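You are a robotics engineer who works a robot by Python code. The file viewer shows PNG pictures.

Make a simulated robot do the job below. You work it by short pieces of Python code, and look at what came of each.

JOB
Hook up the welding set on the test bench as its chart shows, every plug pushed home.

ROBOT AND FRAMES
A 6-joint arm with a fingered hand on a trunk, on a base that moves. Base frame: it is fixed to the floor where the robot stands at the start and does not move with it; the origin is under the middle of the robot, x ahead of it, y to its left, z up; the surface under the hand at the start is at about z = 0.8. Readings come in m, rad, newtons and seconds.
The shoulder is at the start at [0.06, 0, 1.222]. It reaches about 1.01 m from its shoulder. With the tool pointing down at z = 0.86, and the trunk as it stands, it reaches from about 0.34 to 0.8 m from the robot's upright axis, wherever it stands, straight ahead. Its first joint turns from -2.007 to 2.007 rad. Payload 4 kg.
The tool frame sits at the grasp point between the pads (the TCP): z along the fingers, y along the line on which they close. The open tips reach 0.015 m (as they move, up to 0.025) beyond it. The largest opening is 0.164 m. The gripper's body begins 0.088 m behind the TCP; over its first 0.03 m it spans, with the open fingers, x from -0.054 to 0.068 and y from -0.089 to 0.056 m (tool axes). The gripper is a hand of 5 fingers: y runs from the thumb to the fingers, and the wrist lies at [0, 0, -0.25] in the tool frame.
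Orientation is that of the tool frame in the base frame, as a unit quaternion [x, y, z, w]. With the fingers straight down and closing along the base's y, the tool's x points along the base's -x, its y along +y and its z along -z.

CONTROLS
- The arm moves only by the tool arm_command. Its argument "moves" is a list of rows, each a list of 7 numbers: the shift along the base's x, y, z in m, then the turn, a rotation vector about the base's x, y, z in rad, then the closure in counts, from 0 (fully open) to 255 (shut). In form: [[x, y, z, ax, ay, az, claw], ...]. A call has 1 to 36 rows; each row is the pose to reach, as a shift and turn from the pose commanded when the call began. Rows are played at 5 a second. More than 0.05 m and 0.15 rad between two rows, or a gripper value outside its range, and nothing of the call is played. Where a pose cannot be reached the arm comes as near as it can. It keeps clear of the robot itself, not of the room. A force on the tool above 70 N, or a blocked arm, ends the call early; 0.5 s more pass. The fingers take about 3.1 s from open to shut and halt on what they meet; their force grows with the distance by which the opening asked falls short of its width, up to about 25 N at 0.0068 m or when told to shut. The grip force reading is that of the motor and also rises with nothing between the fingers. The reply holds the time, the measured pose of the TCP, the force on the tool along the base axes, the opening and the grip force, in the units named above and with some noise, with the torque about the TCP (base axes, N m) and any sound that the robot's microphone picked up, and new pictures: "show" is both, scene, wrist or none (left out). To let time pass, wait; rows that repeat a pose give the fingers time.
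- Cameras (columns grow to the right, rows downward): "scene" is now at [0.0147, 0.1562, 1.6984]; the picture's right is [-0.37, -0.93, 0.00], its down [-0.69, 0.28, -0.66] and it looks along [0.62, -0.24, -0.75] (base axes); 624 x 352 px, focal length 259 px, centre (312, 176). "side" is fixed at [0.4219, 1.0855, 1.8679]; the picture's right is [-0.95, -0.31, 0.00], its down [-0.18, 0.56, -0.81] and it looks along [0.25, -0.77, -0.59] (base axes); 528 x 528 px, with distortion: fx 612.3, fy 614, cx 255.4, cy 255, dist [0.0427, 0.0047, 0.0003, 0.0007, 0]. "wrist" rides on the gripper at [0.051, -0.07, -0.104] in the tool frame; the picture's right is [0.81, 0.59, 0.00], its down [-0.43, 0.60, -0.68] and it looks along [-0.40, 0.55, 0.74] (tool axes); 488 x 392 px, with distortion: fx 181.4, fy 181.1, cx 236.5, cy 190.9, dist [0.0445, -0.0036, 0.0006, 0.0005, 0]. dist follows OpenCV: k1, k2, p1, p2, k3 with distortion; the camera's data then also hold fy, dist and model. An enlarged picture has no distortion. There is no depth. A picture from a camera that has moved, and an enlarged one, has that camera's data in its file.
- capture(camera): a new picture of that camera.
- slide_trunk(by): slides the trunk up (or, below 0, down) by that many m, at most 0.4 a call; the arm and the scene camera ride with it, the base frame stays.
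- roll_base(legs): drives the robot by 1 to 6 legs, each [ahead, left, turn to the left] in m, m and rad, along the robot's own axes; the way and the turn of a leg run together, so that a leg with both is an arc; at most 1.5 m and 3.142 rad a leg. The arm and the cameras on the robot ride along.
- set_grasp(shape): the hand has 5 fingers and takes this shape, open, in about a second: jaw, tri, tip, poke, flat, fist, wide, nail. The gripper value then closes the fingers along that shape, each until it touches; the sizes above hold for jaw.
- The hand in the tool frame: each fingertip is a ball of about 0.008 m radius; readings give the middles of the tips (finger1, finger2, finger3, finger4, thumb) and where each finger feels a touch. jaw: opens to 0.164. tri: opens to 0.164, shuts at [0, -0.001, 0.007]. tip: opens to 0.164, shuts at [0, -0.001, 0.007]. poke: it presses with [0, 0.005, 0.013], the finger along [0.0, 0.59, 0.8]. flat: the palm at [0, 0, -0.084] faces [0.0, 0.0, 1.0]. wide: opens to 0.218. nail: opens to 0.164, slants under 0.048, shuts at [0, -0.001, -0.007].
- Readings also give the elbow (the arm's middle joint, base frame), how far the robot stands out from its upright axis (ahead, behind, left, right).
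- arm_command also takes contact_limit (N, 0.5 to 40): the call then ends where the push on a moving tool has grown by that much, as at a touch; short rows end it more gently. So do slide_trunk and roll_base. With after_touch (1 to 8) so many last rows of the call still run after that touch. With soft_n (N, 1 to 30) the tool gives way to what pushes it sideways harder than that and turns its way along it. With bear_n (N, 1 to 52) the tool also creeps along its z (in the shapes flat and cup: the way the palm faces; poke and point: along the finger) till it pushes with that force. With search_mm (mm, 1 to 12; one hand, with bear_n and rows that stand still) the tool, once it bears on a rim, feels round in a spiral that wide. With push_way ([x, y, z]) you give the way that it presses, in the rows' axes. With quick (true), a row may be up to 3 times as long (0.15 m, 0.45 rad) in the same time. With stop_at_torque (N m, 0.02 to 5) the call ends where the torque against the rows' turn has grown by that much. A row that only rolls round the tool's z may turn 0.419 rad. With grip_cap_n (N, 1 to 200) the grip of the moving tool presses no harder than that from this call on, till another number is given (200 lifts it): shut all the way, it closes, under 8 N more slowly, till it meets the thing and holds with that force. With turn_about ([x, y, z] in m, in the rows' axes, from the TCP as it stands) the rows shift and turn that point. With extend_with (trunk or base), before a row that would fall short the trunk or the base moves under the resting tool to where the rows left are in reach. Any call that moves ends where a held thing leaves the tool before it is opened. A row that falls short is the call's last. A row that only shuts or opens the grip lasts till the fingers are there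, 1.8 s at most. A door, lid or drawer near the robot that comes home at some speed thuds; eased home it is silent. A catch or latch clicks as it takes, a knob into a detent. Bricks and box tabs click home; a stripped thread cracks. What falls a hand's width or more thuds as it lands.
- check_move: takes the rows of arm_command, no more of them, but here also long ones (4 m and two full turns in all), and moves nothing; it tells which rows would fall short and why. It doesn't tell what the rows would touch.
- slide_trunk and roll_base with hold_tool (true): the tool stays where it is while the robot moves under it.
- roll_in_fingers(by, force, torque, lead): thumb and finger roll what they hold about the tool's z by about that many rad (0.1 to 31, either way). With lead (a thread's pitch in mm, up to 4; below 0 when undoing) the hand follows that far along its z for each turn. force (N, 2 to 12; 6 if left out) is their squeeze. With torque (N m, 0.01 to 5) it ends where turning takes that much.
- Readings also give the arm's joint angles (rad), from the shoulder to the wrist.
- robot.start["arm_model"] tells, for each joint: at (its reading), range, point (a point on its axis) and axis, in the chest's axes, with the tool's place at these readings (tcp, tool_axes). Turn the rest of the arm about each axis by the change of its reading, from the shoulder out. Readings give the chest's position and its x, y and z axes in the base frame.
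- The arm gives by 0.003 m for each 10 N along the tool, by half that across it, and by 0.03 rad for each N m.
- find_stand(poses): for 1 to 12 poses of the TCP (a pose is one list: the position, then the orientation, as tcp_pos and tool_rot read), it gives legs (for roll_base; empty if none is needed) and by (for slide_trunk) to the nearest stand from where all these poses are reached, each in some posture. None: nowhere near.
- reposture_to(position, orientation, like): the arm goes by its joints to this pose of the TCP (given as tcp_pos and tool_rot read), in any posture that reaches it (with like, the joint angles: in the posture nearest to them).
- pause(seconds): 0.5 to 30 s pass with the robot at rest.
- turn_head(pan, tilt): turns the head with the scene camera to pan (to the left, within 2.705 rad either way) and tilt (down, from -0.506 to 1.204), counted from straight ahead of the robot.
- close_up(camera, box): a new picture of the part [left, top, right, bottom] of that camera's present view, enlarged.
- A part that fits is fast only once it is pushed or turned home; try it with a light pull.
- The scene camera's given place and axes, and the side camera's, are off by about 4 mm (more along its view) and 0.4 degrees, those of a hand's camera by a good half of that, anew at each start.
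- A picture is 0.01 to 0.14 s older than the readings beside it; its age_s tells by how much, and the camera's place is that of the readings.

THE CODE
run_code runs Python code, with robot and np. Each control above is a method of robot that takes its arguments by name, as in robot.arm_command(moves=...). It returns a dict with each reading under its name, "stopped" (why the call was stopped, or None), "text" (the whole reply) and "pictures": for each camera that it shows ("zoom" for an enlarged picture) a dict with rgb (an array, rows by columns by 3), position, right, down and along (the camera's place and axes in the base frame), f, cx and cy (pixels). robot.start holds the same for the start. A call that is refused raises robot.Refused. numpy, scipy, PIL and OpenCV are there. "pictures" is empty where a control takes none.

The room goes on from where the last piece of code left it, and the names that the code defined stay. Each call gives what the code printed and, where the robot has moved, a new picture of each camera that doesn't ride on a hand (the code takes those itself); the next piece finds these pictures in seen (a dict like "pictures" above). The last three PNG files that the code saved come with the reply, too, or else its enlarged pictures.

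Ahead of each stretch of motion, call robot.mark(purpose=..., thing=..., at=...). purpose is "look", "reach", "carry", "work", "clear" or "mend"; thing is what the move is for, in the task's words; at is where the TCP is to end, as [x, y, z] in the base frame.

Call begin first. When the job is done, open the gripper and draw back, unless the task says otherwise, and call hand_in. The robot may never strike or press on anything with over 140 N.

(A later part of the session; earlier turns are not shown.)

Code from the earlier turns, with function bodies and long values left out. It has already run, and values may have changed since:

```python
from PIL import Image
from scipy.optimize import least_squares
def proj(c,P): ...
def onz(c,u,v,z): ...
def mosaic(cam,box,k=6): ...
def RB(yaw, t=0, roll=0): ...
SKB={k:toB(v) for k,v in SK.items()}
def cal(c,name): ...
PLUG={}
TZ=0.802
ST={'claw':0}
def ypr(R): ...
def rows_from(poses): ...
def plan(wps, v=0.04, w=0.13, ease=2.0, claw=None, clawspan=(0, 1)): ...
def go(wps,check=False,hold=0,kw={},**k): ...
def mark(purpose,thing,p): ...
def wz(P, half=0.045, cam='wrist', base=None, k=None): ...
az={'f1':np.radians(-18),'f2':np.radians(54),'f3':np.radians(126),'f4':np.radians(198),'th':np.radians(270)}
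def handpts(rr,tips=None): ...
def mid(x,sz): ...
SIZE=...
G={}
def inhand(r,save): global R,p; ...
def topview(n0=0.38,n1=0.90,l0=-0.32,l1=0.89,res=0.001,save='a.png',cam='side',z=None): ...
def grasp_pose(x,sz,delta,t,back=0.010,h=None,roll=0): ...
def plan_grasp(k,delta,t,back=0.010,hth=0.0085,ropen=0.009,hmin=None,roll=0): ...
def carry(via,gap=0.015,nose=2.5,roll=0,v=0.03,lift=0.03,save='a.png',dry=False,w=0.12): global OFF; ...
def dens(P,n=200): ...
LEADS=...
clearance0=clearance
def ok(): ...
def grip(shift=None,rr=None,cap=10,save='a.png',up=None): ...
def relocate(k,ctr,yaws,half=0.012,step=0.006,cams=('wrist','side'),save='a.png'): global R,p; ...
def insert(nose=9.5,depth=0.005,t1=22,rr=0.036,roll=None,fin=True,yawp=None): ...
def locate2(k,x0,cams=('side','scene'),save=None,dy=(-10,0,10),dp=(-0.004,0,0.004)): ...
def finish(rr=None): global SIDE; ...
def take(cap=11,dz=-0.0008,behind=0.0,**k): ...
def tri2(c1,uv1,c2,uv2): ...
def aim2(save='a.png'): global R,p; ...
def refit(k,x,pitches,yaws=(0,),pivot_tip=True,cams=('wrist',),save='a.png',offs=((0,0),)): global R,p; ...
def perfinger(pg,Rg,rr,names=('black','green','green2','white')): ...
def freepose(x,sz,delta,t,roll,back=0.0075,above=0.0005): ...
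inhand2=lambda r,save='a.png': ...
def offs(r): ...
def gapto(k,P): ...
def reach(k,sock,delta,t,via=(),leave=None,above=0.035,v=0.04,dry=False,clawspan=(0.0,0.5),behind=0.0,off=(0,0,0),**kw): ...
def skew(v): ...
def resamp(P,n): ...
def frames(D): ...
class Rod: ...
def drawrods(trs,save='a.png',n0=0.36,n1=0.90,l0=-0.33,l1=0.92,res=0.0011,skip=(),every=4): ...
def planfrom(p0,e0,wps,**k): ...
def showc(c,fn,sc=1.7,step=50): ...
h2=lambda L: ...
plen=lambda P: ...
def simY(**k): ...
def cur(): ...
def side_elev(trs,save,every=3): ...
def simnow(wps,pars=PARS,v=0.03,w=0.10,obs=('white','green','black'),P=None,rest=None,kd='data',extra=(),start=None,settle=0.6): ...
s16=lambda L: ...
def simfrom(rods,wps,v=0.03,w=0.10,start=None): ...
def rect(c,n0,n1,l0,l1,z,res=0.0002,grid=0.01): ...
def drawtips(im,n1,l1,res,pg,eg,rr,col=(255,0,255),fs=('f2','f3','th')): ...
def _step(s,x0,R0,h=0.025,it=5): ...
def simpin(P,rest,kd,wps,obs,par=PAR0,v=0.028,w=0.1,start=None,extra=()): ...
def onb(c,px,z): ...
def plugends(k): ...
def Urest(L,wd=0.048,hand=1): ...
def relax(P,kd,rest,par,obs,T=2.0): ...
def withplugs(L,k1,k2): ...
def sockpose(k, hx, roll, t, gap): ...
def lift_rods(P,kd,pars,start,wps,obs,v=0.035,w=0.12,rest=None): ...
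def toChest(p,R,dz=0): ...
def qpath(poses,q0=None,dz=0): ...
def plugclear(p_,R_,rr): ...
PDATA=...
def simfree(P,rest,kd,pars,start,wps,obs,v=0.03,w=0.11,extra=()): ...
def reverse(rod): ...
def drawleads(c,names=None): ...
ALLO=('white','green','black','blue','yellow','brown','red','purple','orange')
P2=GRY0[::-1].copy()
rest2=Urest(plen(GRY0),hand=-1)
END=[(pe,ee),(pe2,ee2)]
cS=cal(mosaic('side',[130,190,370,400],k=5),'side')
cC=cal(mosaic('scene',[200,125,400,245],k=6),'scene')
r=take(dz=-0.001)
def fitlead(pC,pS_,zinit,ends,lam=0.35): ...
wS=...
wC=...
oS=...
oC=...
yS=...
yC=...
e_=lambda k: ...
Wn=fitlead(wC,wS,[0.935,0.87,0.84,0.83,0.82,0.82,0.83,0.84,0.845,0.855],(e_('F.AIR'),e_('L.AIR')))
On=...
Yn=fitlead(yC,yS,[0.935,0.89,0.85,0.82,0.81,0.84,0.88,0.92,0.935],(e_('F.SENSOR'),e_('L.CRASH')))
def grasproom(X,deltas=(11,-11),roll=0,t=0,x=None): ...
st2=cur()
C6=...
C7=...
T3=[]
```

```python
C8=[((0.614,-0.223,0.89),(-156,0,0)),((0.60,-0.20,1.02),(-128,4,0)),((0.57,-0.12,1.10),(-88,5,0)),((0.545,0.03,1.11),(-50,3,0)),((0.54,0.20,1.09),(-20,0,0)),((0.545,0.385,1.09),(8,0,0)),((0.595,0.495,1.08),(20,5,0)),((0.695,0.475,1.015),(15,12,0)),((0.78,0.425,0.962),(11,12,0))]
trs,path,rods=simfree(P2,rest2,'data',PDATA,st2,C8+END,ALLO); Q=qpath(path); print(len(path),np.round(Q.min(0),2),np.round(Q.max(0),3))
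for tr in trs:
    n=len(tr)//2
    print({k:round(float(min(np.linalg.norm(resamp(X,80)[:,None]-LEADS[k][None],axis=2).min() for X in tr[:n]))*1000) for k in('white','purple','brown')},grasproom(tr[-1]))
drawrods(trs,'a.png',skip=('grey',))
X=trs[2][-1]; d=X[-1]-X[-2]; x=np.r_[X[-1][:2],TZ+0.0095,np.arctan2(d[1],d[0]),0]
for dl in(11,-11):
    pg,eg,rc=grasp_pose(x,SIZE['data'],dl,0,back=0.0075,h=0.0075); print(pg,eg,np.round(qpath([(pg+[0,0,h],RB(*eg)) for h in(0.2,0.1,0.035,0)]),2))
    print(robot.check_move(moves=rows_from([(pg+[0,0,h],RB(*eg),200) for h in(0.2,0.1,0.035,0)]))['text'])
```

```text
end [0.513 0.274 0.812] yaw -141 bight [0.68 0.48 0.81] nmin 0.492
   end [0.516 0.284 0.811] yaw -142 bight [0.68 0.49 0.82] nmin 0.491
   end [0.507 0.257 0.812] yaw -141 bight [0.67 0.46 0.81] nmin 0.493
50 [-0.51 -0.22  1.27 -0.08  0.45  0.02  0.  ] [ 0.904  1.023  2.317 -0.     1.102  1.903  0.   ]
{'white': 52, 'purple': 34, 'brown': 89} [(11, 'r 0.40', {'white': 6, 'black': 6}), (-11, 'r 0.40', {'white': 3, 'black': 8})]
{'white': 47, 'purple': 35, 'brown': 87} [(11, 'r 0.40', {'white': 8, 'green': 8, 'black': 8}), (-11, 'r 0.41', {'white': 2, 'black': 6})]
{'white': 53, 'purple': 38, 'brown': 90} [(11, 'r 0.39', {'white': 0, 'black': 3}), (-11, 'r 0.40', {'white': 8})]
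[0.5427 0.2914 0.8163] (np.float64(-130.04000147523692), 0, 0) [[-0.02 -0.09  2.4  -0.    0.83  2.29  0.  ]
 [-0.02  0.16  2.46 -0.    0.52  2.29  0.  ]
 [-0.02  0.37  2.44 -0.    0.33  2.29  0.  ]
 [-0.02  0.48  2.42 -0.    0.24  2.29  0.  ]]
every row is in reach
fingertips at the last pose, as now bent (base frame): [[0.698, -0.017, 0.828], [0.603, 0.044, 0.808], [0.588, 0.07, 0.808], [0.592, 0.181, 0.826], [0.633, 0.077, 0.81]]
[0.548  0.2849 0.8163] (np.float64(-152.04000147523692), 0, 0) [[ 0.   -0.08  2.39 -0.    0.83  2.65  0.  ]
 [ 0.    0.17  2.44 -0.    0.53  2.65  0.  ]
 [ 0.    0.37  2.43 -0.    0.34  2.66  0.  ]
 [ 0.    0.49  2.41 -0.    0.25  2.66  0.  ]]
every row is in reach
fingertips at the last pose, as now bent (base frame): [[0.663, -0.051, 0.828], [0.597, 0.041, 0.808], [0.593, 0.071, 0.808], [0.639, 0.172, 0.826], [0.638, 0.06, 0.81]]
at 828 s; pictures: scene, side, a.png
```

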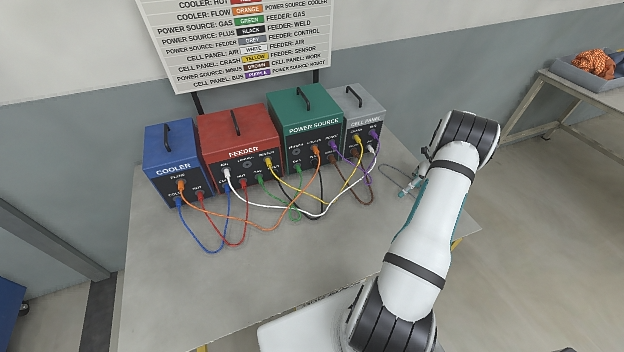

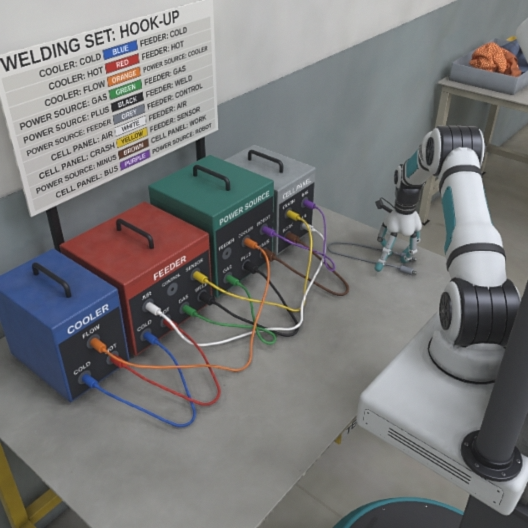

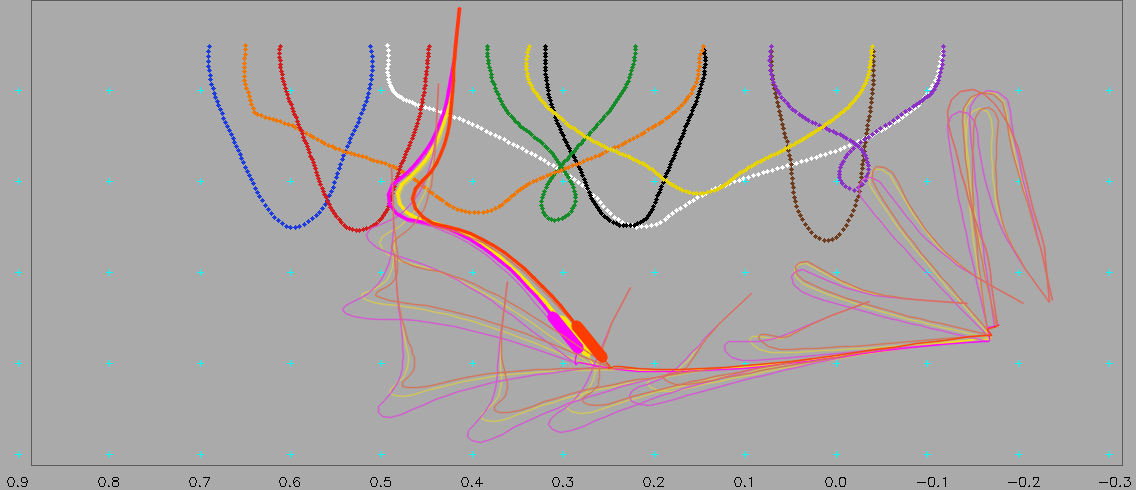

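```python
W=C8[:6]; poses,_=plan(W,v=0.03,w=0.11); print(len(poses))
if len(poses)<=36:
    trsA,pathA,rodsA=simfree(P2,rest2,'data',[dict(k) for k in PDATA],st2,W,ALLO)
    mark('carry',G['thing'],G['dest']); r=go(W,v=0.03,w=0.11,check=True,kw=dict(grip_cap_n=200)); print(r['fingertips'][1:3],offs(r) if 'touch' in r else None)
    inhand(r,'c.png'); SIDE=robot.capture(camera='side')['pictures']['side']; topview(0.38,0.90,-0.32,0.89,0.001,save='a.png')
```

```text
34
   end [0.491 0.174 0.809] yaw -80 bight [0.44 0.42 0.91] nmin 0.491
   end [0.491 0.202 0.809] yaw -75 bight [0.41 0.43 0.92] nmin 0.491
   end [0.494 0.155 0.809] yaw -82 bight [0.45 0.4  0.9 ] nmin 0.494
t 835.8 p [0.5437 0.3838 1.0891] ytr [ 7.9  0.3 -0.1] F [ 0.4  0.1 -0.3] w 0.0273 g 0.0 | touch: [-, [0.0102, 0.0173, 0.0068], [-0.0087, 0.0178, 0.0068], -, -] ; joints allow a turn about the tool's z of: [2.793, -3.142]
[[0.0136, 0.0173, 0.0067], [-0.0133, 0.018, 0.0069]] [ 0.1 -0.1]
hand [-3.5 43.6  4.2] [-0.137  0.989  0.062] | inl 1.00 n 39 | yaw/pit [-0.1 -3.5]
dq 26.3 Q [ 0.1 17.6  2.6]
at 838 s; pictures: scene, side, c.png, a.png
```

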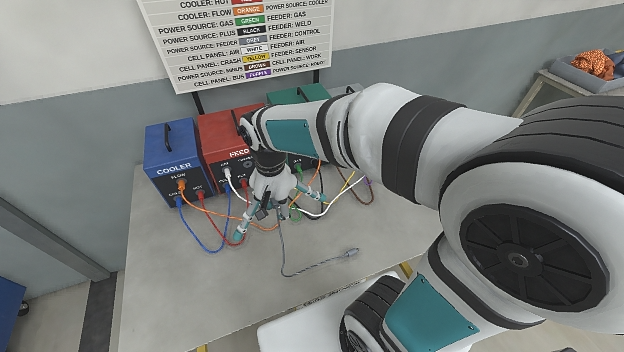

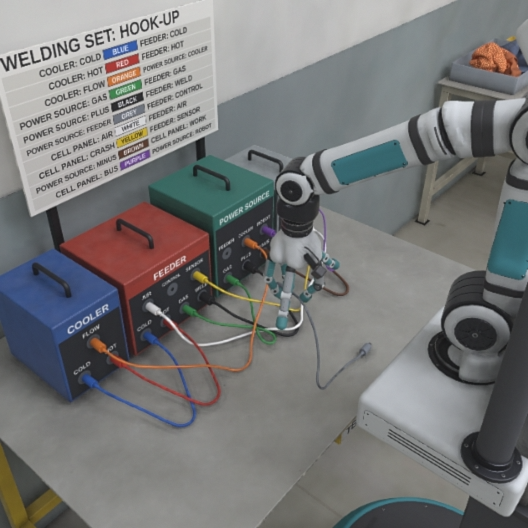

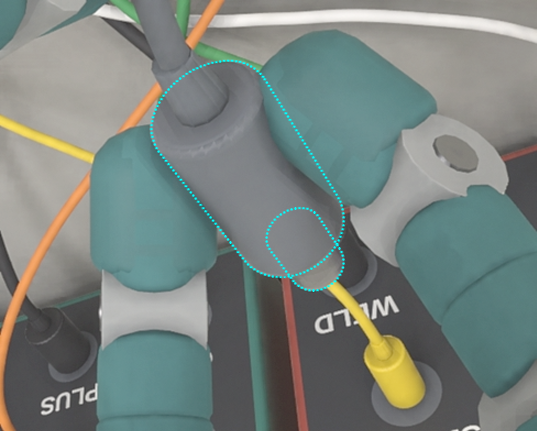

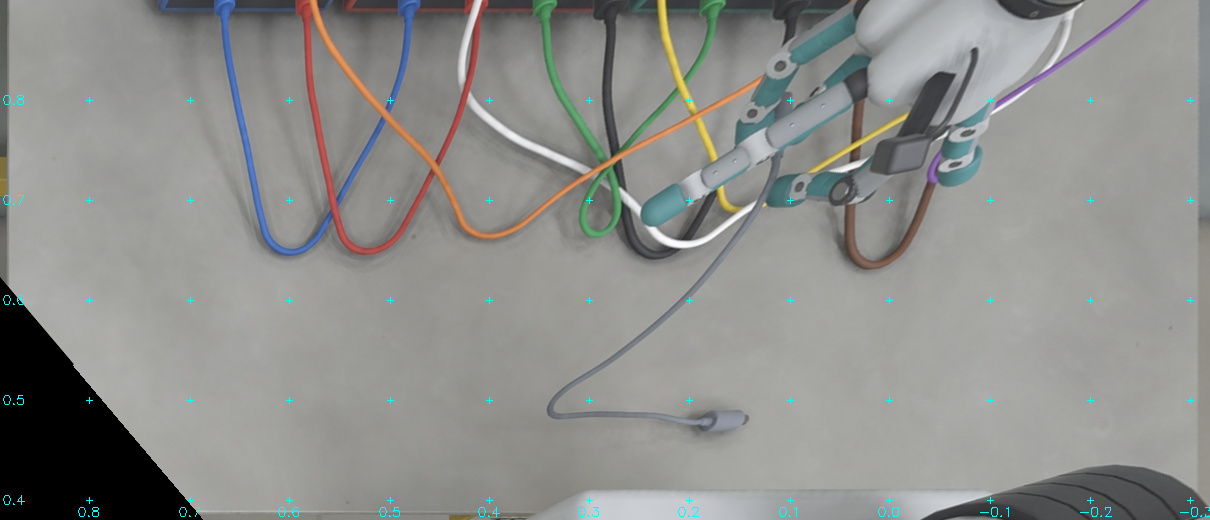

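```python
VIA=[((0.595,0.495,1.08),(20,5,0)),((0.695,0.475,1.015),(15,12,0)),((0.78,0.425,0.962),(9,13,0))]
out,_=simfrom([rodsA[0],rodsA[2]],VIA+END)
for tr in out: print(grasproom(tr[-1]))
carry(VIA,nose=10,gap=0.010,v=0.027,w=0.10,lift=0,save='c.png',dry=True)
```

```text
end [0.511 0.276 0.812] yaw -141 bight [0.69 0.48 0.82] nmin 0.49
   end [0.506 0.258 0.812] yaw -141 bight [0.68 0.47 0.82] nmin 0.49
[(11, 'r 0.40', {'white': 7, 'black': 7}), (-11, 'r 0.40', {'white': 4, 'black': 9})]
[(11, 'r 0.39', {'white': 1, 'black': 4}), (-11, 'r 0.39', {'white': 9})]
18 end [0.8193 0.4126 0.9286] [ 8.  13.7  0. ] {'unit': (17, 14), 'plugs': (32, 14), 'white': (39, 14), 'yellow': (20, 14)}
at 838 s; pictures: scene, side
```

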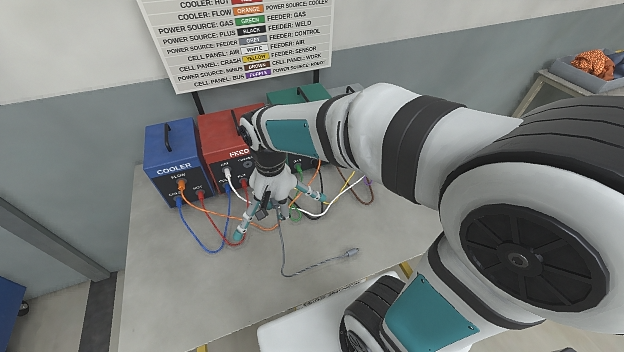

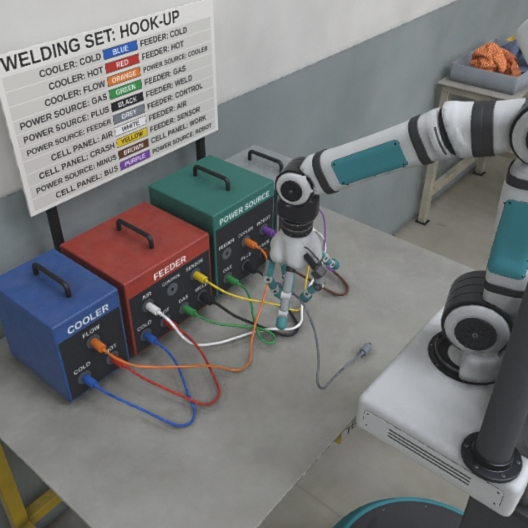

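```python
r=carry(VIA,nose=10,gap=0.010,v=0.027,w=0.10,lift=0,save='c.png'); print(offs(r))
SIDE=robot.capture(camera='side')['pictures']['side']; topview(0.38,0.90,-0.32,0.89,0.001,save='a.png')
```

```text
18 end [0.8193 0.4126 0.9286] [ 8.  13.7  0. ] {'unit': (17, 14), 'plugs': (32, 14), 'white': (39, 14), 'yellow': (20, 14)}
t 842.6 p [0.8194 0.4131 0.928 ] ytr [ 8.  13.3 -0. ] F [-0.2 -0.4 -0.2] w 0.0264 g 0.0 | touch: [-, [0.0095, 0.0168, 0.0065], [-0.0107, 0.0179, 0.0072], -, -] ; joints allow a turn about the tool's z of: [2.793, -2.967]
[[0.0136, 0.0173, 0.0067], [-0.0137, 0.0169, 0.0076]]
hand [-3.4 42.7  3.4] [-0.134  0.99   0.049] | inl 1.00 n 41 | yaw/pit [ 0.3 10.4]
OFF [ 0.8 -0.   0.9] sd [0.1 0.  0.1] {'C.HOT': (14, 0.33), 'F.AIR': (18, 0.09), 'F.CONTROL': (87, 0.12), 'F.SENSOR': (56, 0.09), 'F.COLD': (40, 0.06), 'F.HOT': (66, 0.06), 'F.GAS': (24, 0.04), 'F.WELD': (40, 0.14)}
   -> tip-S [-10.4   0.1   0.1]
dq 25.9
[-0.2 -0.4]
at 857 s; pictures: scene, side, c.png, a.png
```

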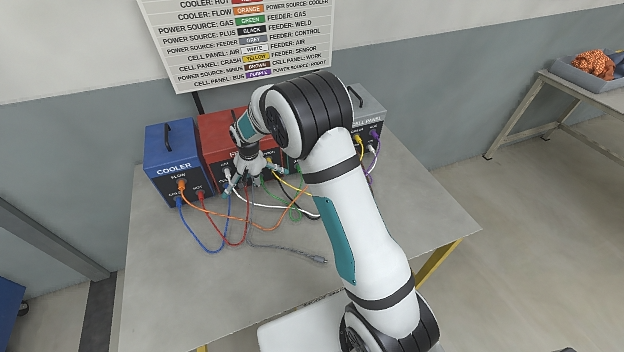

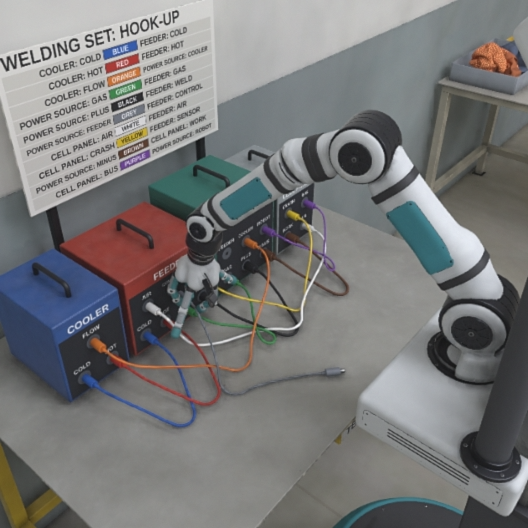

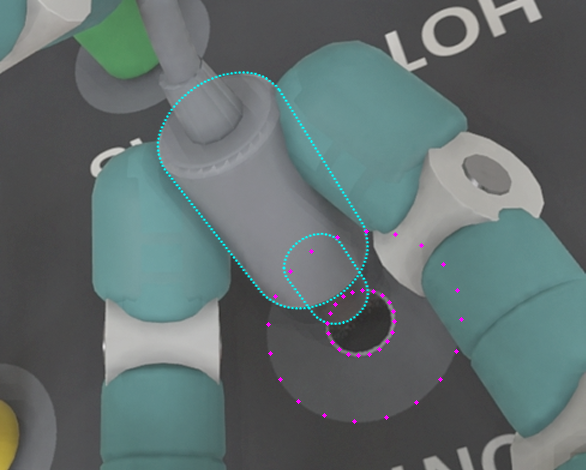

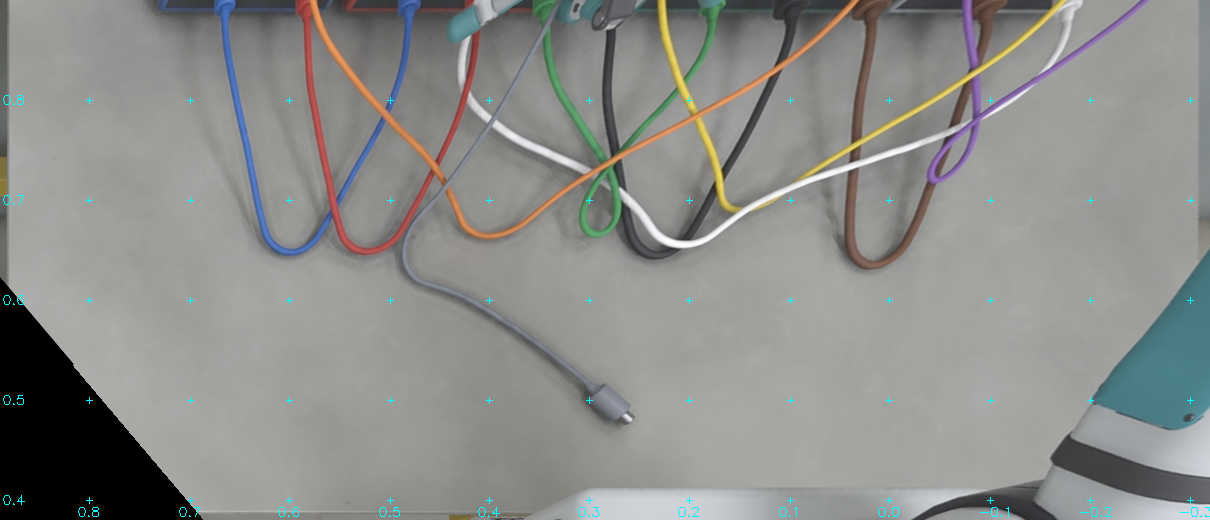

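```python
r=insert(nose=9.5,depth=0.005,t1=22)
```

```text
t 859.1 p [0.8261 0.4147 0.9299] ytr [ 7.3 12.3 -0. ] F [ 0.3  0.1 -1.2] w 0.0276 g 0.1 | touch: [-, [0.0085, 0.0167, 0.0063], [-0.0106, 0.0178, 0.0058], -, -] ; joints allow a turn about the tool's z of: [2.793, -3.142]
hand [-3.3 43.1  3.2] [-0.117  0.993  0.029] | inl 0.91 n 45 | yaw/pit [ 0.5 10.5]
OFF [ 1.2 -0.4 -0.5] sd [0.1 0.  0.1] {'F.AIR': (16, 0.12), 'F.CONTROL': (41, 0.16), 'F.SENSOR': (64, 0.1), 'F.COLD': (39, 0.07), 'F.HOT': (66, 0.06), 'F.GAS': (35, 0.05), 'F.WELD': (38, 0.14)}
   -> tip-S [-3.1  0.3  0. ]
knuckle room 8.6
t 872.5 p [0.8321 0.4127 0.9295] ytr [ 7.4 12.1 -0.2] F [-3.7  0.3  0.4] w 0.0274 g 0.1 | touch: [-, [0.0086, 0.0174, 0.0069], [-0.0104, 0.017, 0.0062], -, -] ; joints allow a turn about the tool's z of: [2.793, -2.967]
[[0.0127, 0.0171, 0.0068], [-0.0139, 0.0159, 0.0052]]
OFF [ 0.2 -0.9  0. ] sd [0.1 0.  0.1] {'F.AIR': (18, 0.09), 'F.CONTROL': (70, 0.09), 'F.SENSOR': (63, 0.11), 'F.COLD': (40, 0.09), 'F.HOT': (66, 0.07), 'F.GAS': (25, 0.06), 'F.WELD': (29, 0.09)}
hand [-4.1 43.8  3.6] [-0.116  0.993 -0.027] | inl 0.95 n 44 | face gap 8.2, axis at panel [-0.4 -0.8] yaw/pit [ 0.4 13.4]
t 875.1 p [0.8384 0.4136 0.9335] ytr [ 7.6 21.3 -0.2] F [-4.6  1.  -4.1] w 0.0268 g 0.1 | touch: [-, [0.009, 0.0149, 0.0049], [-0.0104, 0.0145, 0.0059], -, -] ; joints allow a turn about the tool's z of: [2.793, -3.142]
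[[0.0119, 0.0162, 0.0051], [-0.0129, 0.0147, 0.0061]]
   moment at socket [ 0.   -0.02 -0.01]
OFF [ 0.7 -1.  -0.2] sd [0.1 0.  0.1] {'F.AIR': (29, 0.1), 'F.CONTROL': (24, 0.08), 'F.SENSOR': (62, 0.07), 'F.COLD': (43, 0.04), 'F.HOT': (67, 0.06)}
hand [-3.6 39.1 11.9] [-0.102  0.942  0.32 ] | inl 1.00 n 36 | face gap 5.1, axis at panel [-0.1  0.1] yaw/pit [1.7 2.4]
t 876.6 p [0.8434 0.4125 0.9343] ytr [ 7.6 21.3 -0. ] F [-12.1   0.8  -0.4] w 0.0268 g 0.1 | touch: [-, [0.0092, 0.0147, 0.005], [-0.0104, 0.0145, 0.0052], -, -] ; joints allow a turn about the tool's z of: [2.793, -3.142] ; heard: snap
[[0.0115, 0.0144, 0.0059], [-0.0126, 0.0142, 0.0053]]
   moment at socket [-0.03  0.07 -0.05]
OFF [-0.1 -1.2 -0.3] sd [0.1 0.  0.1] {'F.AIR': (29, 0.13), 'F.CONTROL': (21, 0.1), 'F.SENSOR': (61, 0.08), 'F.COLD': (43, 0.08), 'F.HOT': (67, 0.06)}
hand [-3.5 37.9 11.6] [-0.115  0.939  0.324] | inl 1.00 n 35 | face gap 0.1, axis at panel [-0.1  0.1] yaw/pit [1.1 2.2]
t 878.9 p [0.8303 0.4134 0.9354] ytr [ 7.2 21.5 -0.1] F [-0.9 -2.4 -3. ] w 0.0547 g 0.0 | mean force: [-4.83, -0.36, -4.88] ; touch: [-, [0.0084, 0.0313, 0.0076], [-0.0116, 0.0348, 0.0124], -, -] ; joints allow a turn about the tool's z of: [2.793, -3.142]
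[[0.0134, 0.0335, 0.0059], [-0.0157, 0.0343, 0.0072]]
879.4 [[0.0146, 0.0302, 0.0058], [-0.0165, 0.0326, 0.0068]] [ 1.  -1.4 -0.8] True False
880.2 [[0.0187, 0.028, 0.0055], [-0.0163, 0.031, 0.0058]] [ 0.2 -1.8  0.3] True False
880.7 [[0.0207, 0.0283, 0.0057], [-0.0175, 0.0294, 0.0057]] [-0.3 -0.4  0.2] False False
OFF [ 0.5 -0.5  0. ] sd [0.1 0.  0.1] {'F.AIR': (31, 0.12), 'F.CONTROL': (28, 0.05), 'F.SENSOR': (58, 0.08), 'F.COLD': (43, 0.16), 'F.HOT': (66, 0.07), 'F.GAS': (55, 0.07), 'F.WELD': (43, 0.19)}
F.CONTROL face-S [-0.6  0.5  0.4] [-2.2  0.2] inl 1.00 n 77
19 ['L.WORK', 'P.MINUS', 'F.COLD', 'C.COLD', 'L.AIR', 'F.AIR', 'P.ROBOT', 'L.BUS', 'F.WELD', 'P.PLUS', 'F.GAS', 'P.GAS', 'F.SENSOR', 'L.CRASH', 'F.HOT', 'C.HOT', 'P.COOLER', 'C.FLOW', 'F.CONTROL']
at 881 s; pictures: scene, side, c.png, b.png, a.png
```

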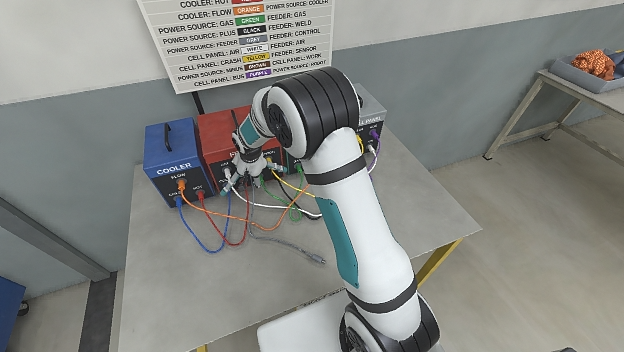

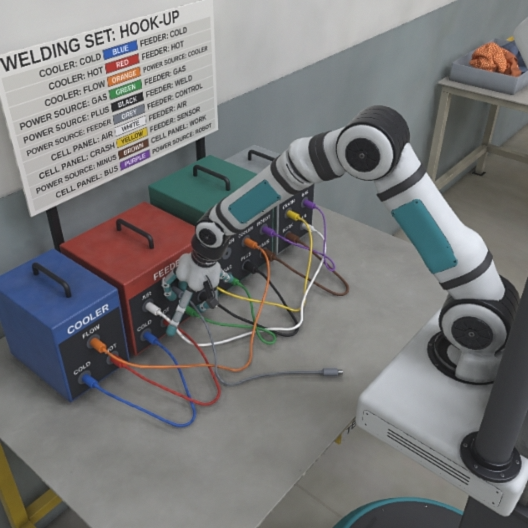

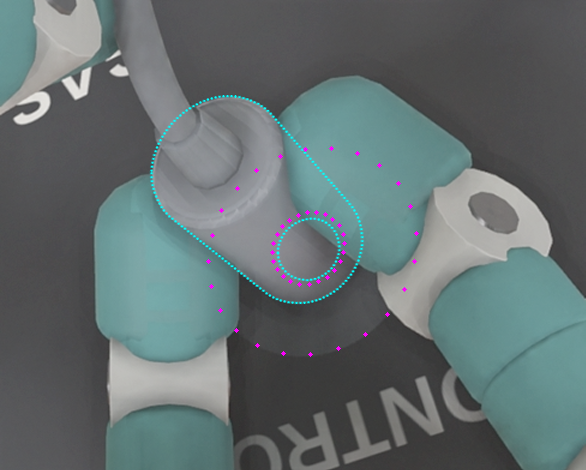

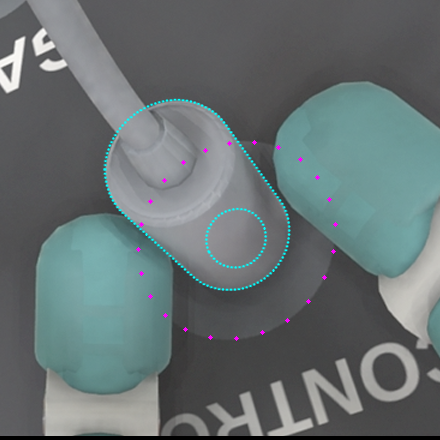

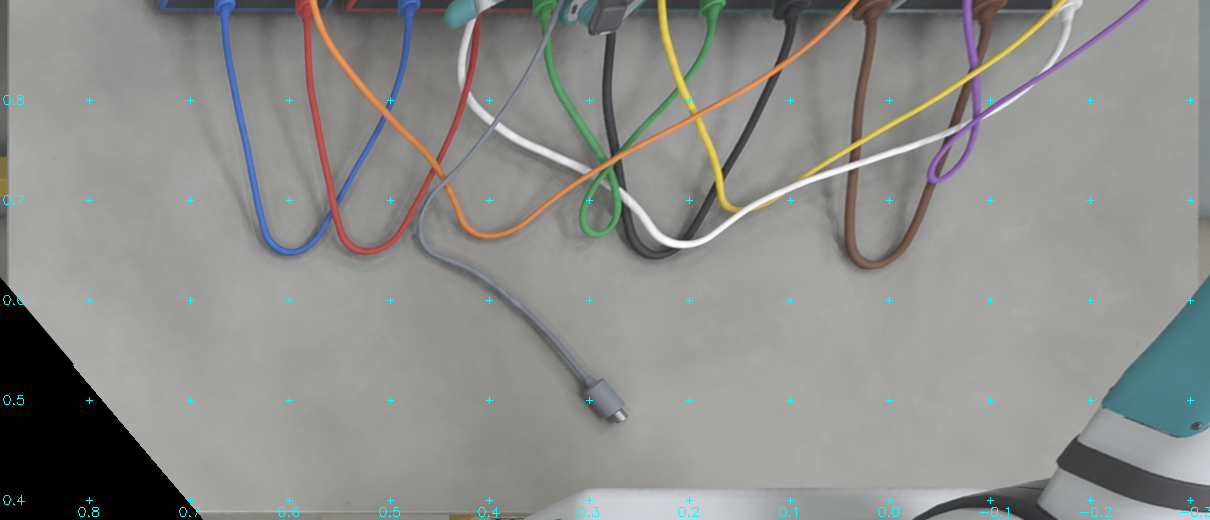

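```python
im=locate2('grey1',[0.487,0.278,-143],cams=('side','scene'),dy=(-6,0,6),dp=(-0.003,0,0.003),save='a.png')
x,sz=PLUG['grey1']; M=mid(x,sz)+[0.03,0.02,0]
c1=wz(M,0.07,'side',base=SIDE); c2=wz(M,0.07,'scene')
Image.fromarray(np.hstack([rect(c,0.46,0.58,0.25,0.37,TZ+0.005) for c in(c1,c2)])).save('b.png')
print(grasproom(None,x=x))
for dl in(11,-11):
    pg,eg,rc=grasp_pose(x,SIZE['data'],dl,0,back=0.0075,h=0.0075); print(pg,eg,np.round(qpath([(pg+[0,0,h],RB(*eg)) for h in(0.2,0.1,0.035,0)]),2))
    print(robot.check_move(moves=rows_from([(pg+[0,0,h],RB(*eg),200) for h in(0.2,0.1,0.035,0)]))['text'])
```

```text
grey1 [0.4878 0.2781 0.8119] [-138.7    0.1] inl 0.95 n 262
[(11, 'r 0.37', {}), (-11, 'r 0.38', {})]
[0.522  0.3137 0.8163] (np.float64(-127.72024089721174), 0, 0) [[-0.08 -0.15  2.46  0.    0.83  2.31  0.  ]
 [-0.08  0.12  2.52  0.    0.51  2.31  0.  ]
 [-0.08  0.33  2.5   0.    0.3   2.31  0.  ]
 [-0.08  0.46  2.48  0.    0.2   2.31  0.  ]]
every row is in reach
fingertips at the last pose, as now bent (base frame): [[0.69, 0.015, 0.828], [0.588, 0.062, 0.811], [0.568, 0.096, 0.811], [0.577, 0.211, 0.828], [0.632, 0.112, 0.811]]
[0.5276 0.3073 0.8163] (np.float64(-149.72024089721174), 0, 0) [[-0.06 -0.14  2.45  0.    0.83  2.67  0.  ]
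 [-0.06  0.13  2.5   0.    0.51  2.67  0.  ]
 [-0.06  0.34  2.49  0.    0.31  2.67  0.  ]
 [-0.06  0.46  2.47  0.    0.21  2.67  0.  ]]
every row is in reach
fingertips at the last pose, as now bent (base frame): [[0.657, -0.02, 0.828], [0.58, 0.062, 0.811], [0.574, 0.1, 0.811], [0.625, 0.203, 0.828], [0.639, 0.091, 0.811]]
at 881 s; pictures: scene, side, a.png, b.png
```

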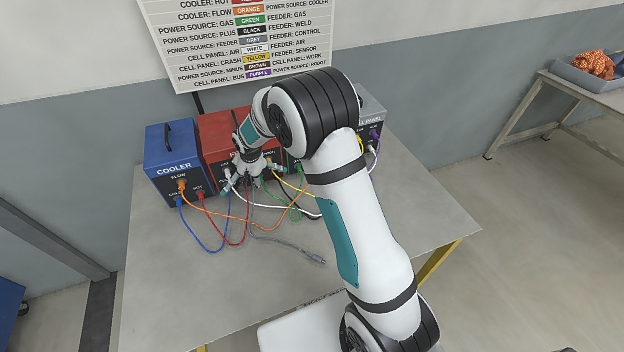

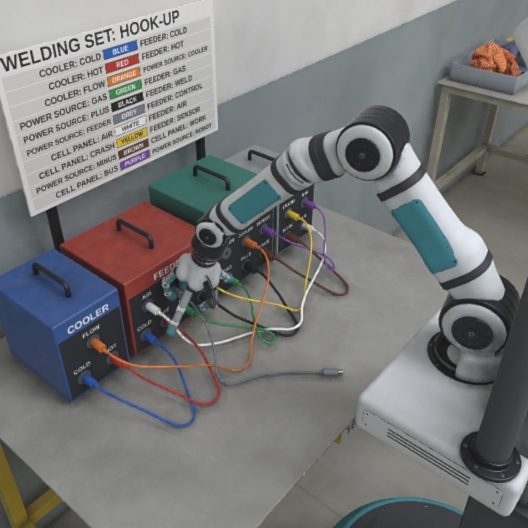

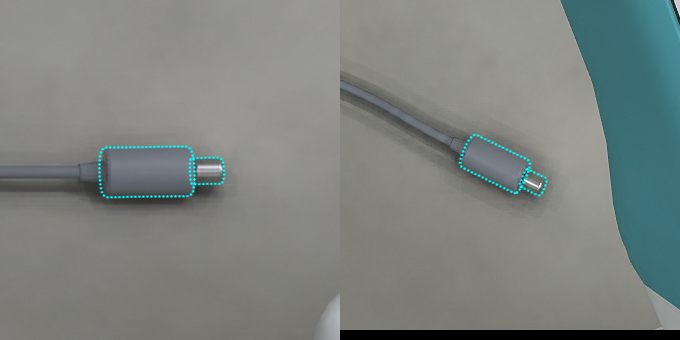

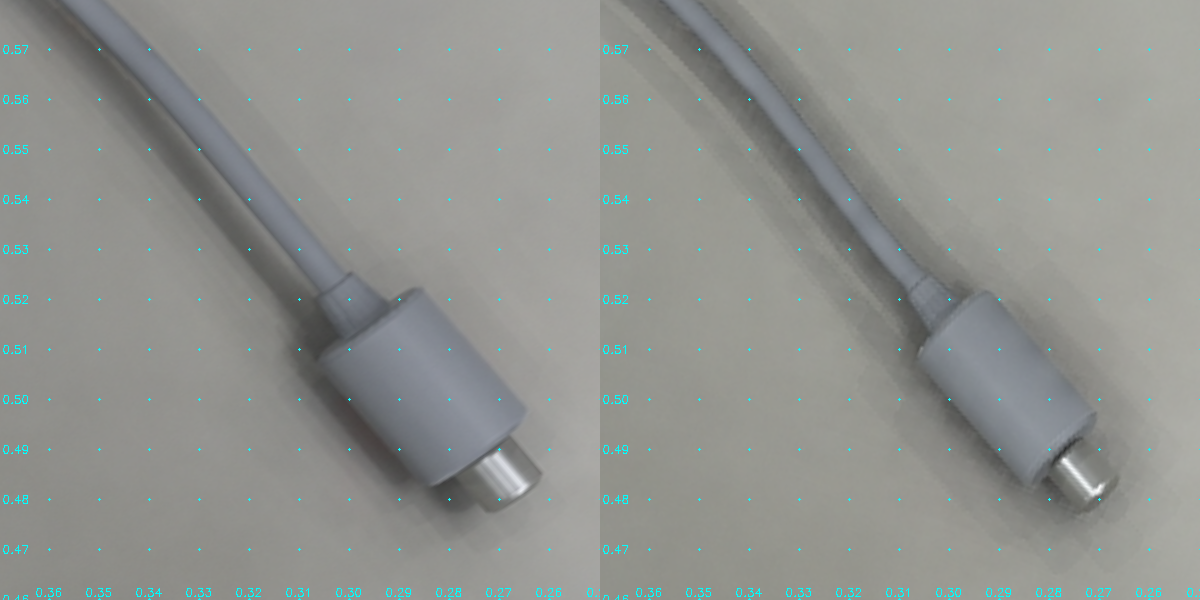

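```python
cS=cal(mosaic('side',[180,290,360,400],k=5),'side'); cC=cal(mosaic('scene',[225,160,345,275],k=6),'scene')
Image.fromarray(cS['rgb']).save('a.png'); Image.fromarray(cC['rgb']).save('b.png')
for hx in (-0.17,-0.12):
  for roll in (-6,0,6):
    for t,gap in ((12,0.02),(12,0.008),(21,0.0)):
        p_,e_=sockpose('P.FEEDER',hx,roll,t,gap); R_=RB(*e_); cl=clearance0(p_,R_,0.027)
        print(hx,roll,t,gap,'unit %.0f'%(cl['unit']*1000),plugclear(p_,R_,0.027),perfinger(p_,R_,0.027,ALLO))
```

```text
-0.17 -6 12 0.02 unit 12 {} {}
-0.17 -6 12 0.008 unit -0 {} {'f1': {'yellow': 7}}
-0.17 -6 21 0.0 unit -5 {} {'f1': {'yellow': -6}}
-0.17 0 12 0.02 unit 11 {} {}
-0.17 0 12 0.008 unit -1 {} {}
-0.17 0 21 0.0 unit -5 {} {'f1': {'yellow': 4}}
-0.17 6 12 0.02 unit 10 {} {}
-0.17 6 12 0.008 unit -2 {} {}
-0.17 6 21 0.0 unit -6 {} {}
-0.12 -6 12 0.02 unit 13 {} {'f1': {'yellow': 11}}
-0.12 -6 12 0.008 unit 1 {} {'f1': {'yellow': 3}}
-0.12 -6 21 0.0 unit -4 {} {'f1': {'yellow': -9}}
-0.12 0 12 0.02 unit 12 {} {}
-0.12 0 12 0.008 unit 0 {} {}
-0.12 0 21 0.0 unit -4 {} {'f1': {'yellow': 1}}
-0.12 6 12 0.02 unit 12 {} {}
-0.12 6 12 0.008 unit -0 {} {}
-0.12 6 21 0.0 unit -5 {} {}
at 881 s; pictures: a.png, b.png
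```

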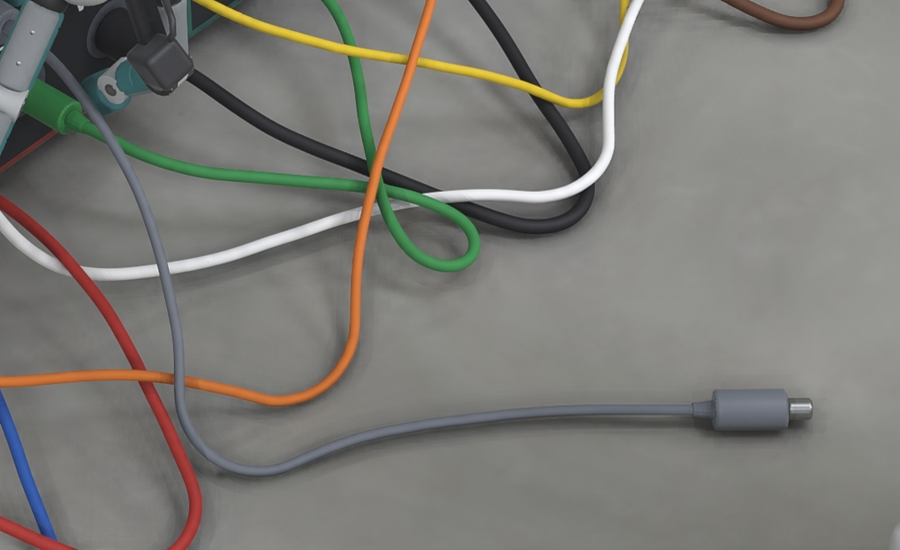

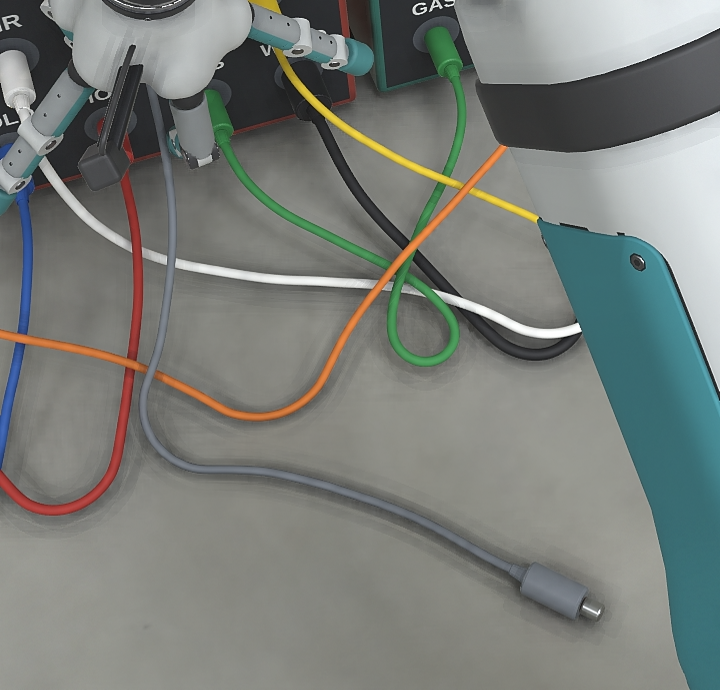

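```python
gS=[(52,60),(85,100),(120,155),(150,220),(170,290),(178,350),(181,410),(200,447),(235,468),(275,469),(320,452),(380,432),(460,418),(560,411),(640,410),(693,410)]
gC=[(152,90),(163,140),(171,200),(171,260),(165,320),(153,370),(144,410),(152,442),(178,463),(210,469),(260,471),(320,484),(380,504),(430,523),(475,549),(512,570)]
Gn=fitlead(gC,gS,[0.93,0.89,0.85,0.82,0.808,0.808,0.81,0.811],(np.array([SKB['F.CONTROL']-[d,0,0] for d in(0.001,0.02,0.045)]),np.array(plugends('grey1')[:3][::-1])))
print(np.round(Gn[::10],3),plen(Gn)); LEADS['grey']=Gn
pg1,eg1=plan_grasp('grey1',10,0,back=0.0075,ropen=0.007); print([perfinger(pg1,RB(*eg1),rr,ALLO+('grey',)) for rr in (G['ro'],G['rc'])])
pe,ee=sockpose('P.FEEDER',-0.14,4,12,0.022); pe2,ee2=sockpose('P.FEEDER',-0.12,4,21,0.0); END=[(pe,ee),(pe2,ee2)]
D1=[((0.523,0.309,0.86),(-122,0,0)),((0.56,0.26,0.95),(-85,0,0)),((0.64,0.215,1.0),(-40,5,0)),((0.73,0.205,0.995),(-5,11,2)),((0.785,0.212,0.962),(6,12,4))]
rest1=Urest(plen(Gn),hand=1); trs=[]
for par in (PDATA[1],PDATA[2]):
    tr,path=simpin(Gn[::-1].copy(),rest1,'data',D1+END,ALLO,par=par,start=(pg1,eg1)); trs.append(tr); print(np.round(tr[-1][::4],2).tolist())
drawrods(trs,'a.png',skip=('grey',),every=3); Q=qpath(path); print(len(path),np.round(Q.min(0),2),np.round(Q.max(0),3))
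ST['yaw']=ypr(ST['R'])[0]; e=ypr(ST['R'])
LV=[(ST['p']+[-0.005,0,0.024],(e[0],e[1],0)),(ST['p']+[-0.05,-0.003,0.065],(e[0]-4,15,0))]
VIA=[((0.68,0.385,1.0),(-40,4,0)),((0.58,0.345,0.955),(-90,0,0)),((0.53,0.318,0.895),(-122,0,0))]
reach('grey1','P.FEEDER',10,0,via=VIA,leave=LV,back=0.0075,ropen=0.007,dry=True)
```

```text
rms px 2.3 len 0.436
[[0.884 0.416 0.937]
 [0.847 0.416 0.937]
 [0.813 0.42  0.933]
 [0.782 0.423 0.915]
 [0.752 0.431 0.895]
 [0.727 0.443 0.872]
 [0.706 0.458 0.846]
 [0.684 0.475 0.823]
 [0.655 0.465 0.807]
 [0.638 0.433 0.807]
 [0.619 0.402 0.81 ]
 [0.596 0.374 0.811]
 [0.572 0.346 0.808]
 [0.544 0.324 0.809]
 [0.515 0.302 0.812]
 [0.488 0.278 0.812]] 0.5458398758051333
grasp [0.5223 0.3134 0.8173] [-128.7    0.     0. ] h 8.5 rc 27.2 thumb at -9.8
[{'f2': {'grey': 9}, 'f3': {'grey': 7}, 'th': {'grey': 2}}, {'f2': {'grey': 4}, 'f3': {'grey': 4}, 'th': {'grey': 0}}]
[[0.89, 0.22, 0.95], [0.81, 0.23, 0.92], [0.77, 0.26, 0.9], [0.72, 0.28, 0.87], [0.68, 0.3, 0.84], [0.69, 0.35, 0.86], [0.73, 0.37, 0.89], [0.77, 0.4, 0.92], [0.82, 0.41, 0.94]]
[[0.89, 0.22, 0.95], [0.81, 0.23, 0.92], [0.77, 0.26, 0.89], [0.73, 0.28, 0.86], [0.69, 0.3, 0.83], [0.7, 0.35, 0.84], [0.74, 0.37, 0.88], [0.78, 0.4, 0.91], [0.82, 0.41, 0.94]]
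31 [-0.08  0.1   1.67 -0.07  0.21 -0.57  0.  ] [0.193 0.627 2.508 0.356 0.753 2.324 0.   ]
grasp [0.5223 0.3134 0.8173] [-128.7    0.     0. ] h 8.5 rc 27.2 thumb at -9.8
23 {'table': (34, 20), 'green': (35, 20), 'grey': (26, 20)} at grasp {'table': (-1, 0), 'white': (28, 0), 'black': (25, 0), 'green': (27, 0), 'grey': (2, 0)}
at 881 s; pictures: scene, side, a.png
```

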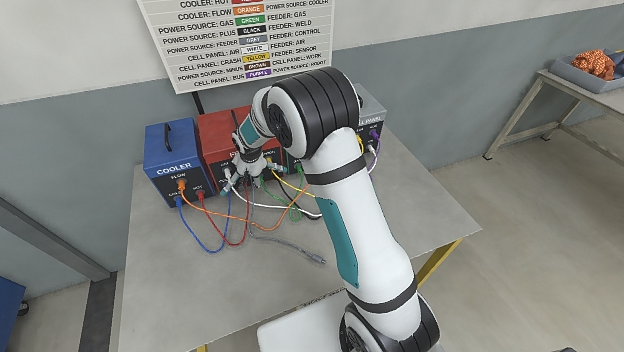

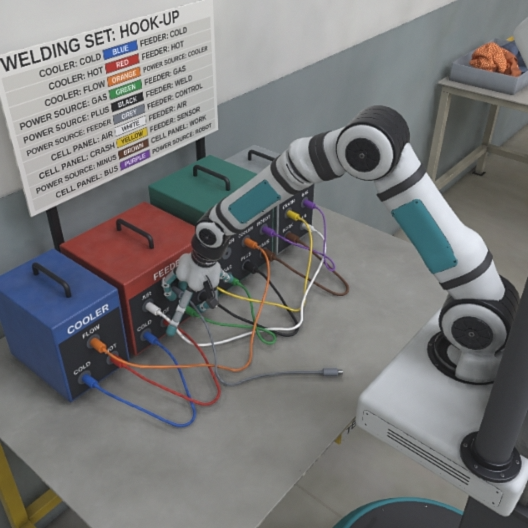

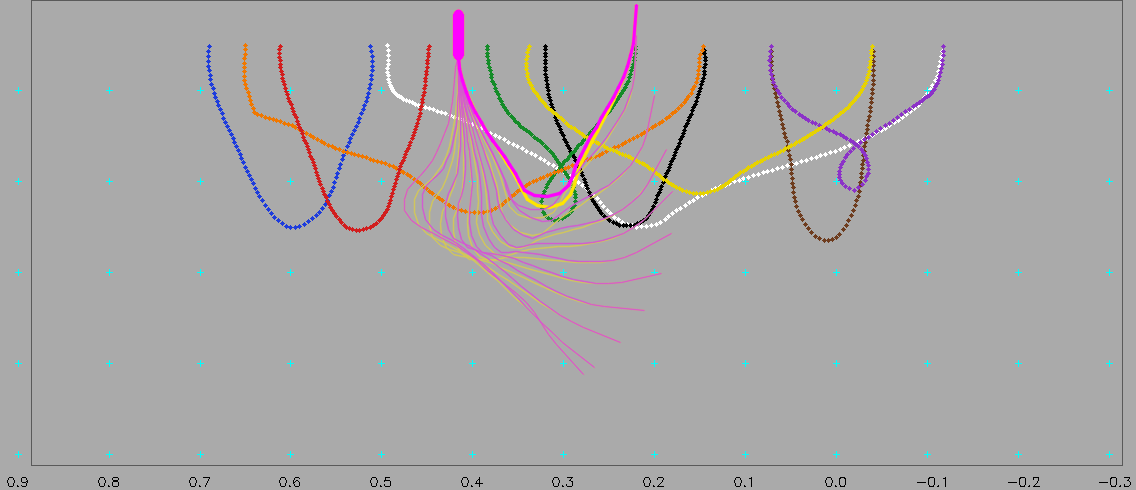

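```python
r=reach('grey1','P.FEEDER',11,0,via=VIA,leave=LV,back=0.0075,ropen=0.007)
```

```text
grasp [0.522  0.3137 0.8173] [-127.7    0.     0. ] h 8.5 rc 27.3 thumb at -10.8
23 {'table': (34, 20), 'green': (34, 20), 'grey': (26, 20)} at grasp {'table': (-1, 0), 'white': (29, 0), 'black': (26, 0), 'green': (25, 0), 'grey': (3, 0)}
t 886.0 p [0.5224 0.3136 0.854 ] ytr [-127.9   -0.     0. ] F [-0.1 -0.4 -0.3] w 0.0536 g 0.1 | joints allow a turn about the tool's z of: [0.698, -5.236]
[[0.0201, 0.0282, 0.0066], [-0.0201, 0.027, 0.0068]]
aim grey1 d [-1.1 -0.9 -1.6] [-0.8 -1. ] inl 0.98 n 110 track [ 1.8 -0.5 -0.3] [-0.2 -0.1  0.1]
at 886 s; pictures: scene, side, a.png
```

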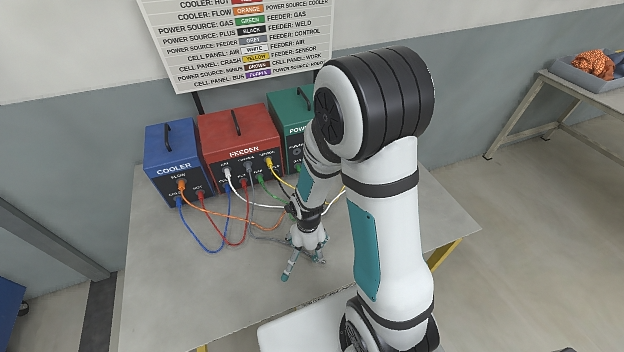

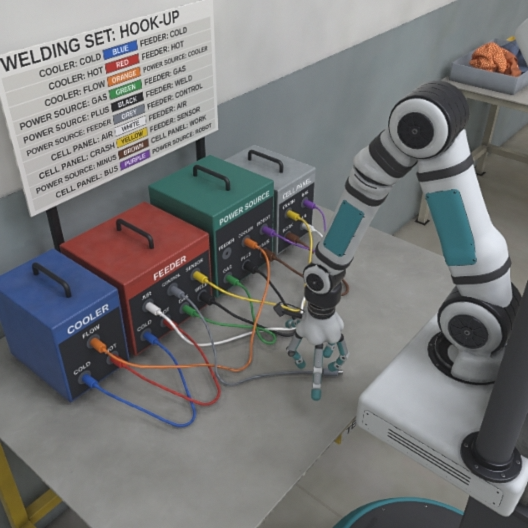

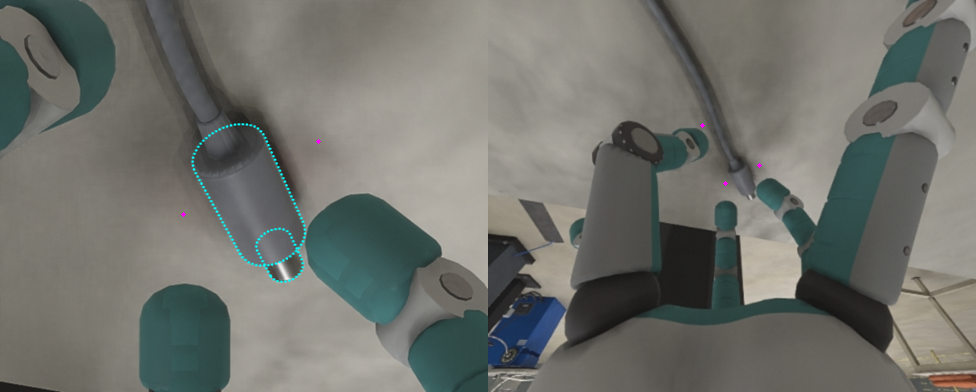

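```python
r=take(dz=-0.0005)
if r is not None and 'touch' in r: print(offs(r))
```

```text
t 888.2 p [0.5198 0.3125 0.8162] ytr [-128.5   -0.     0. ] F [ 0.9  0.2 -0.4] w 0.0536 g 0.1 | joints allow a turn about the tool's z of: [0.698, -5.236]
[[0.0201, 0.0282, 0.0066], [-0.0201, 0.027, 0.0068]]
aim grey1 d [-0.8  0.6  0.8] [-0.7 -1.1] inl 0.94 n 109 track [-0.2  0.6  1.5] [0.  0.  0.1]
corr tool [ 0.7 -1.4 -0.3] yaw err 0.1 face [-4.5 47.7  4.6]
   888.8 g 6.8 w 0.0367 gap 34.0 [[112.9, -37.4, -10.9], [16.4, 20.7, 7.5], [-17.6, 21.9, 6.9], [0.1, -26.2, 7.5]] [0, 1, 1, 0, 0] [-0.6 -1.   0.4]
   889.7 g 11.0 w 0.032 gap 30.6 [[99.5, -31.2, 0.2], [15.8, 15.5, 5.2], [-14.7, 13.6, 5.0], [-0.2, -14.1, 2.0]] [0, 1, 1, 0, 0] [-1.5  0.5  0. ]
cap 13
   890.8 g 0.0 w 0.027 gap 31.9 [[112.1, -37.0, -9.1], [16.2, 17.9, 8.1], [-15.7, 18.1, 8.8], [0.1, -24.6, 7.7]] [0, 1, 1, 0, 1] [ 0.  -0.3  2.9]
   891.7 g 0.0 w 0.0282 gap 29.3 [[112.2, -35.5, -11.5], [14.4, 20.7, 8.2], [-14.8, 18.7, 8.1], [0.4, -21.2, 5.6]] [0, 1, 1, 0, 0] [-0.3  0.5  2.1]
hand [-5.1 45.5  4.8] [-0.177  0.984  0.021] | inl 0.93 n 55 | yaw/pit [-138.6   -1.1]
dq 26.2 Q [-0.4 19.7  4.3]
axis below tips -3.9 tips from rear [ 7.2 10.4]
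[ 1.6 -0.6]
at 892 s; pictures: scene, side, a.png
```

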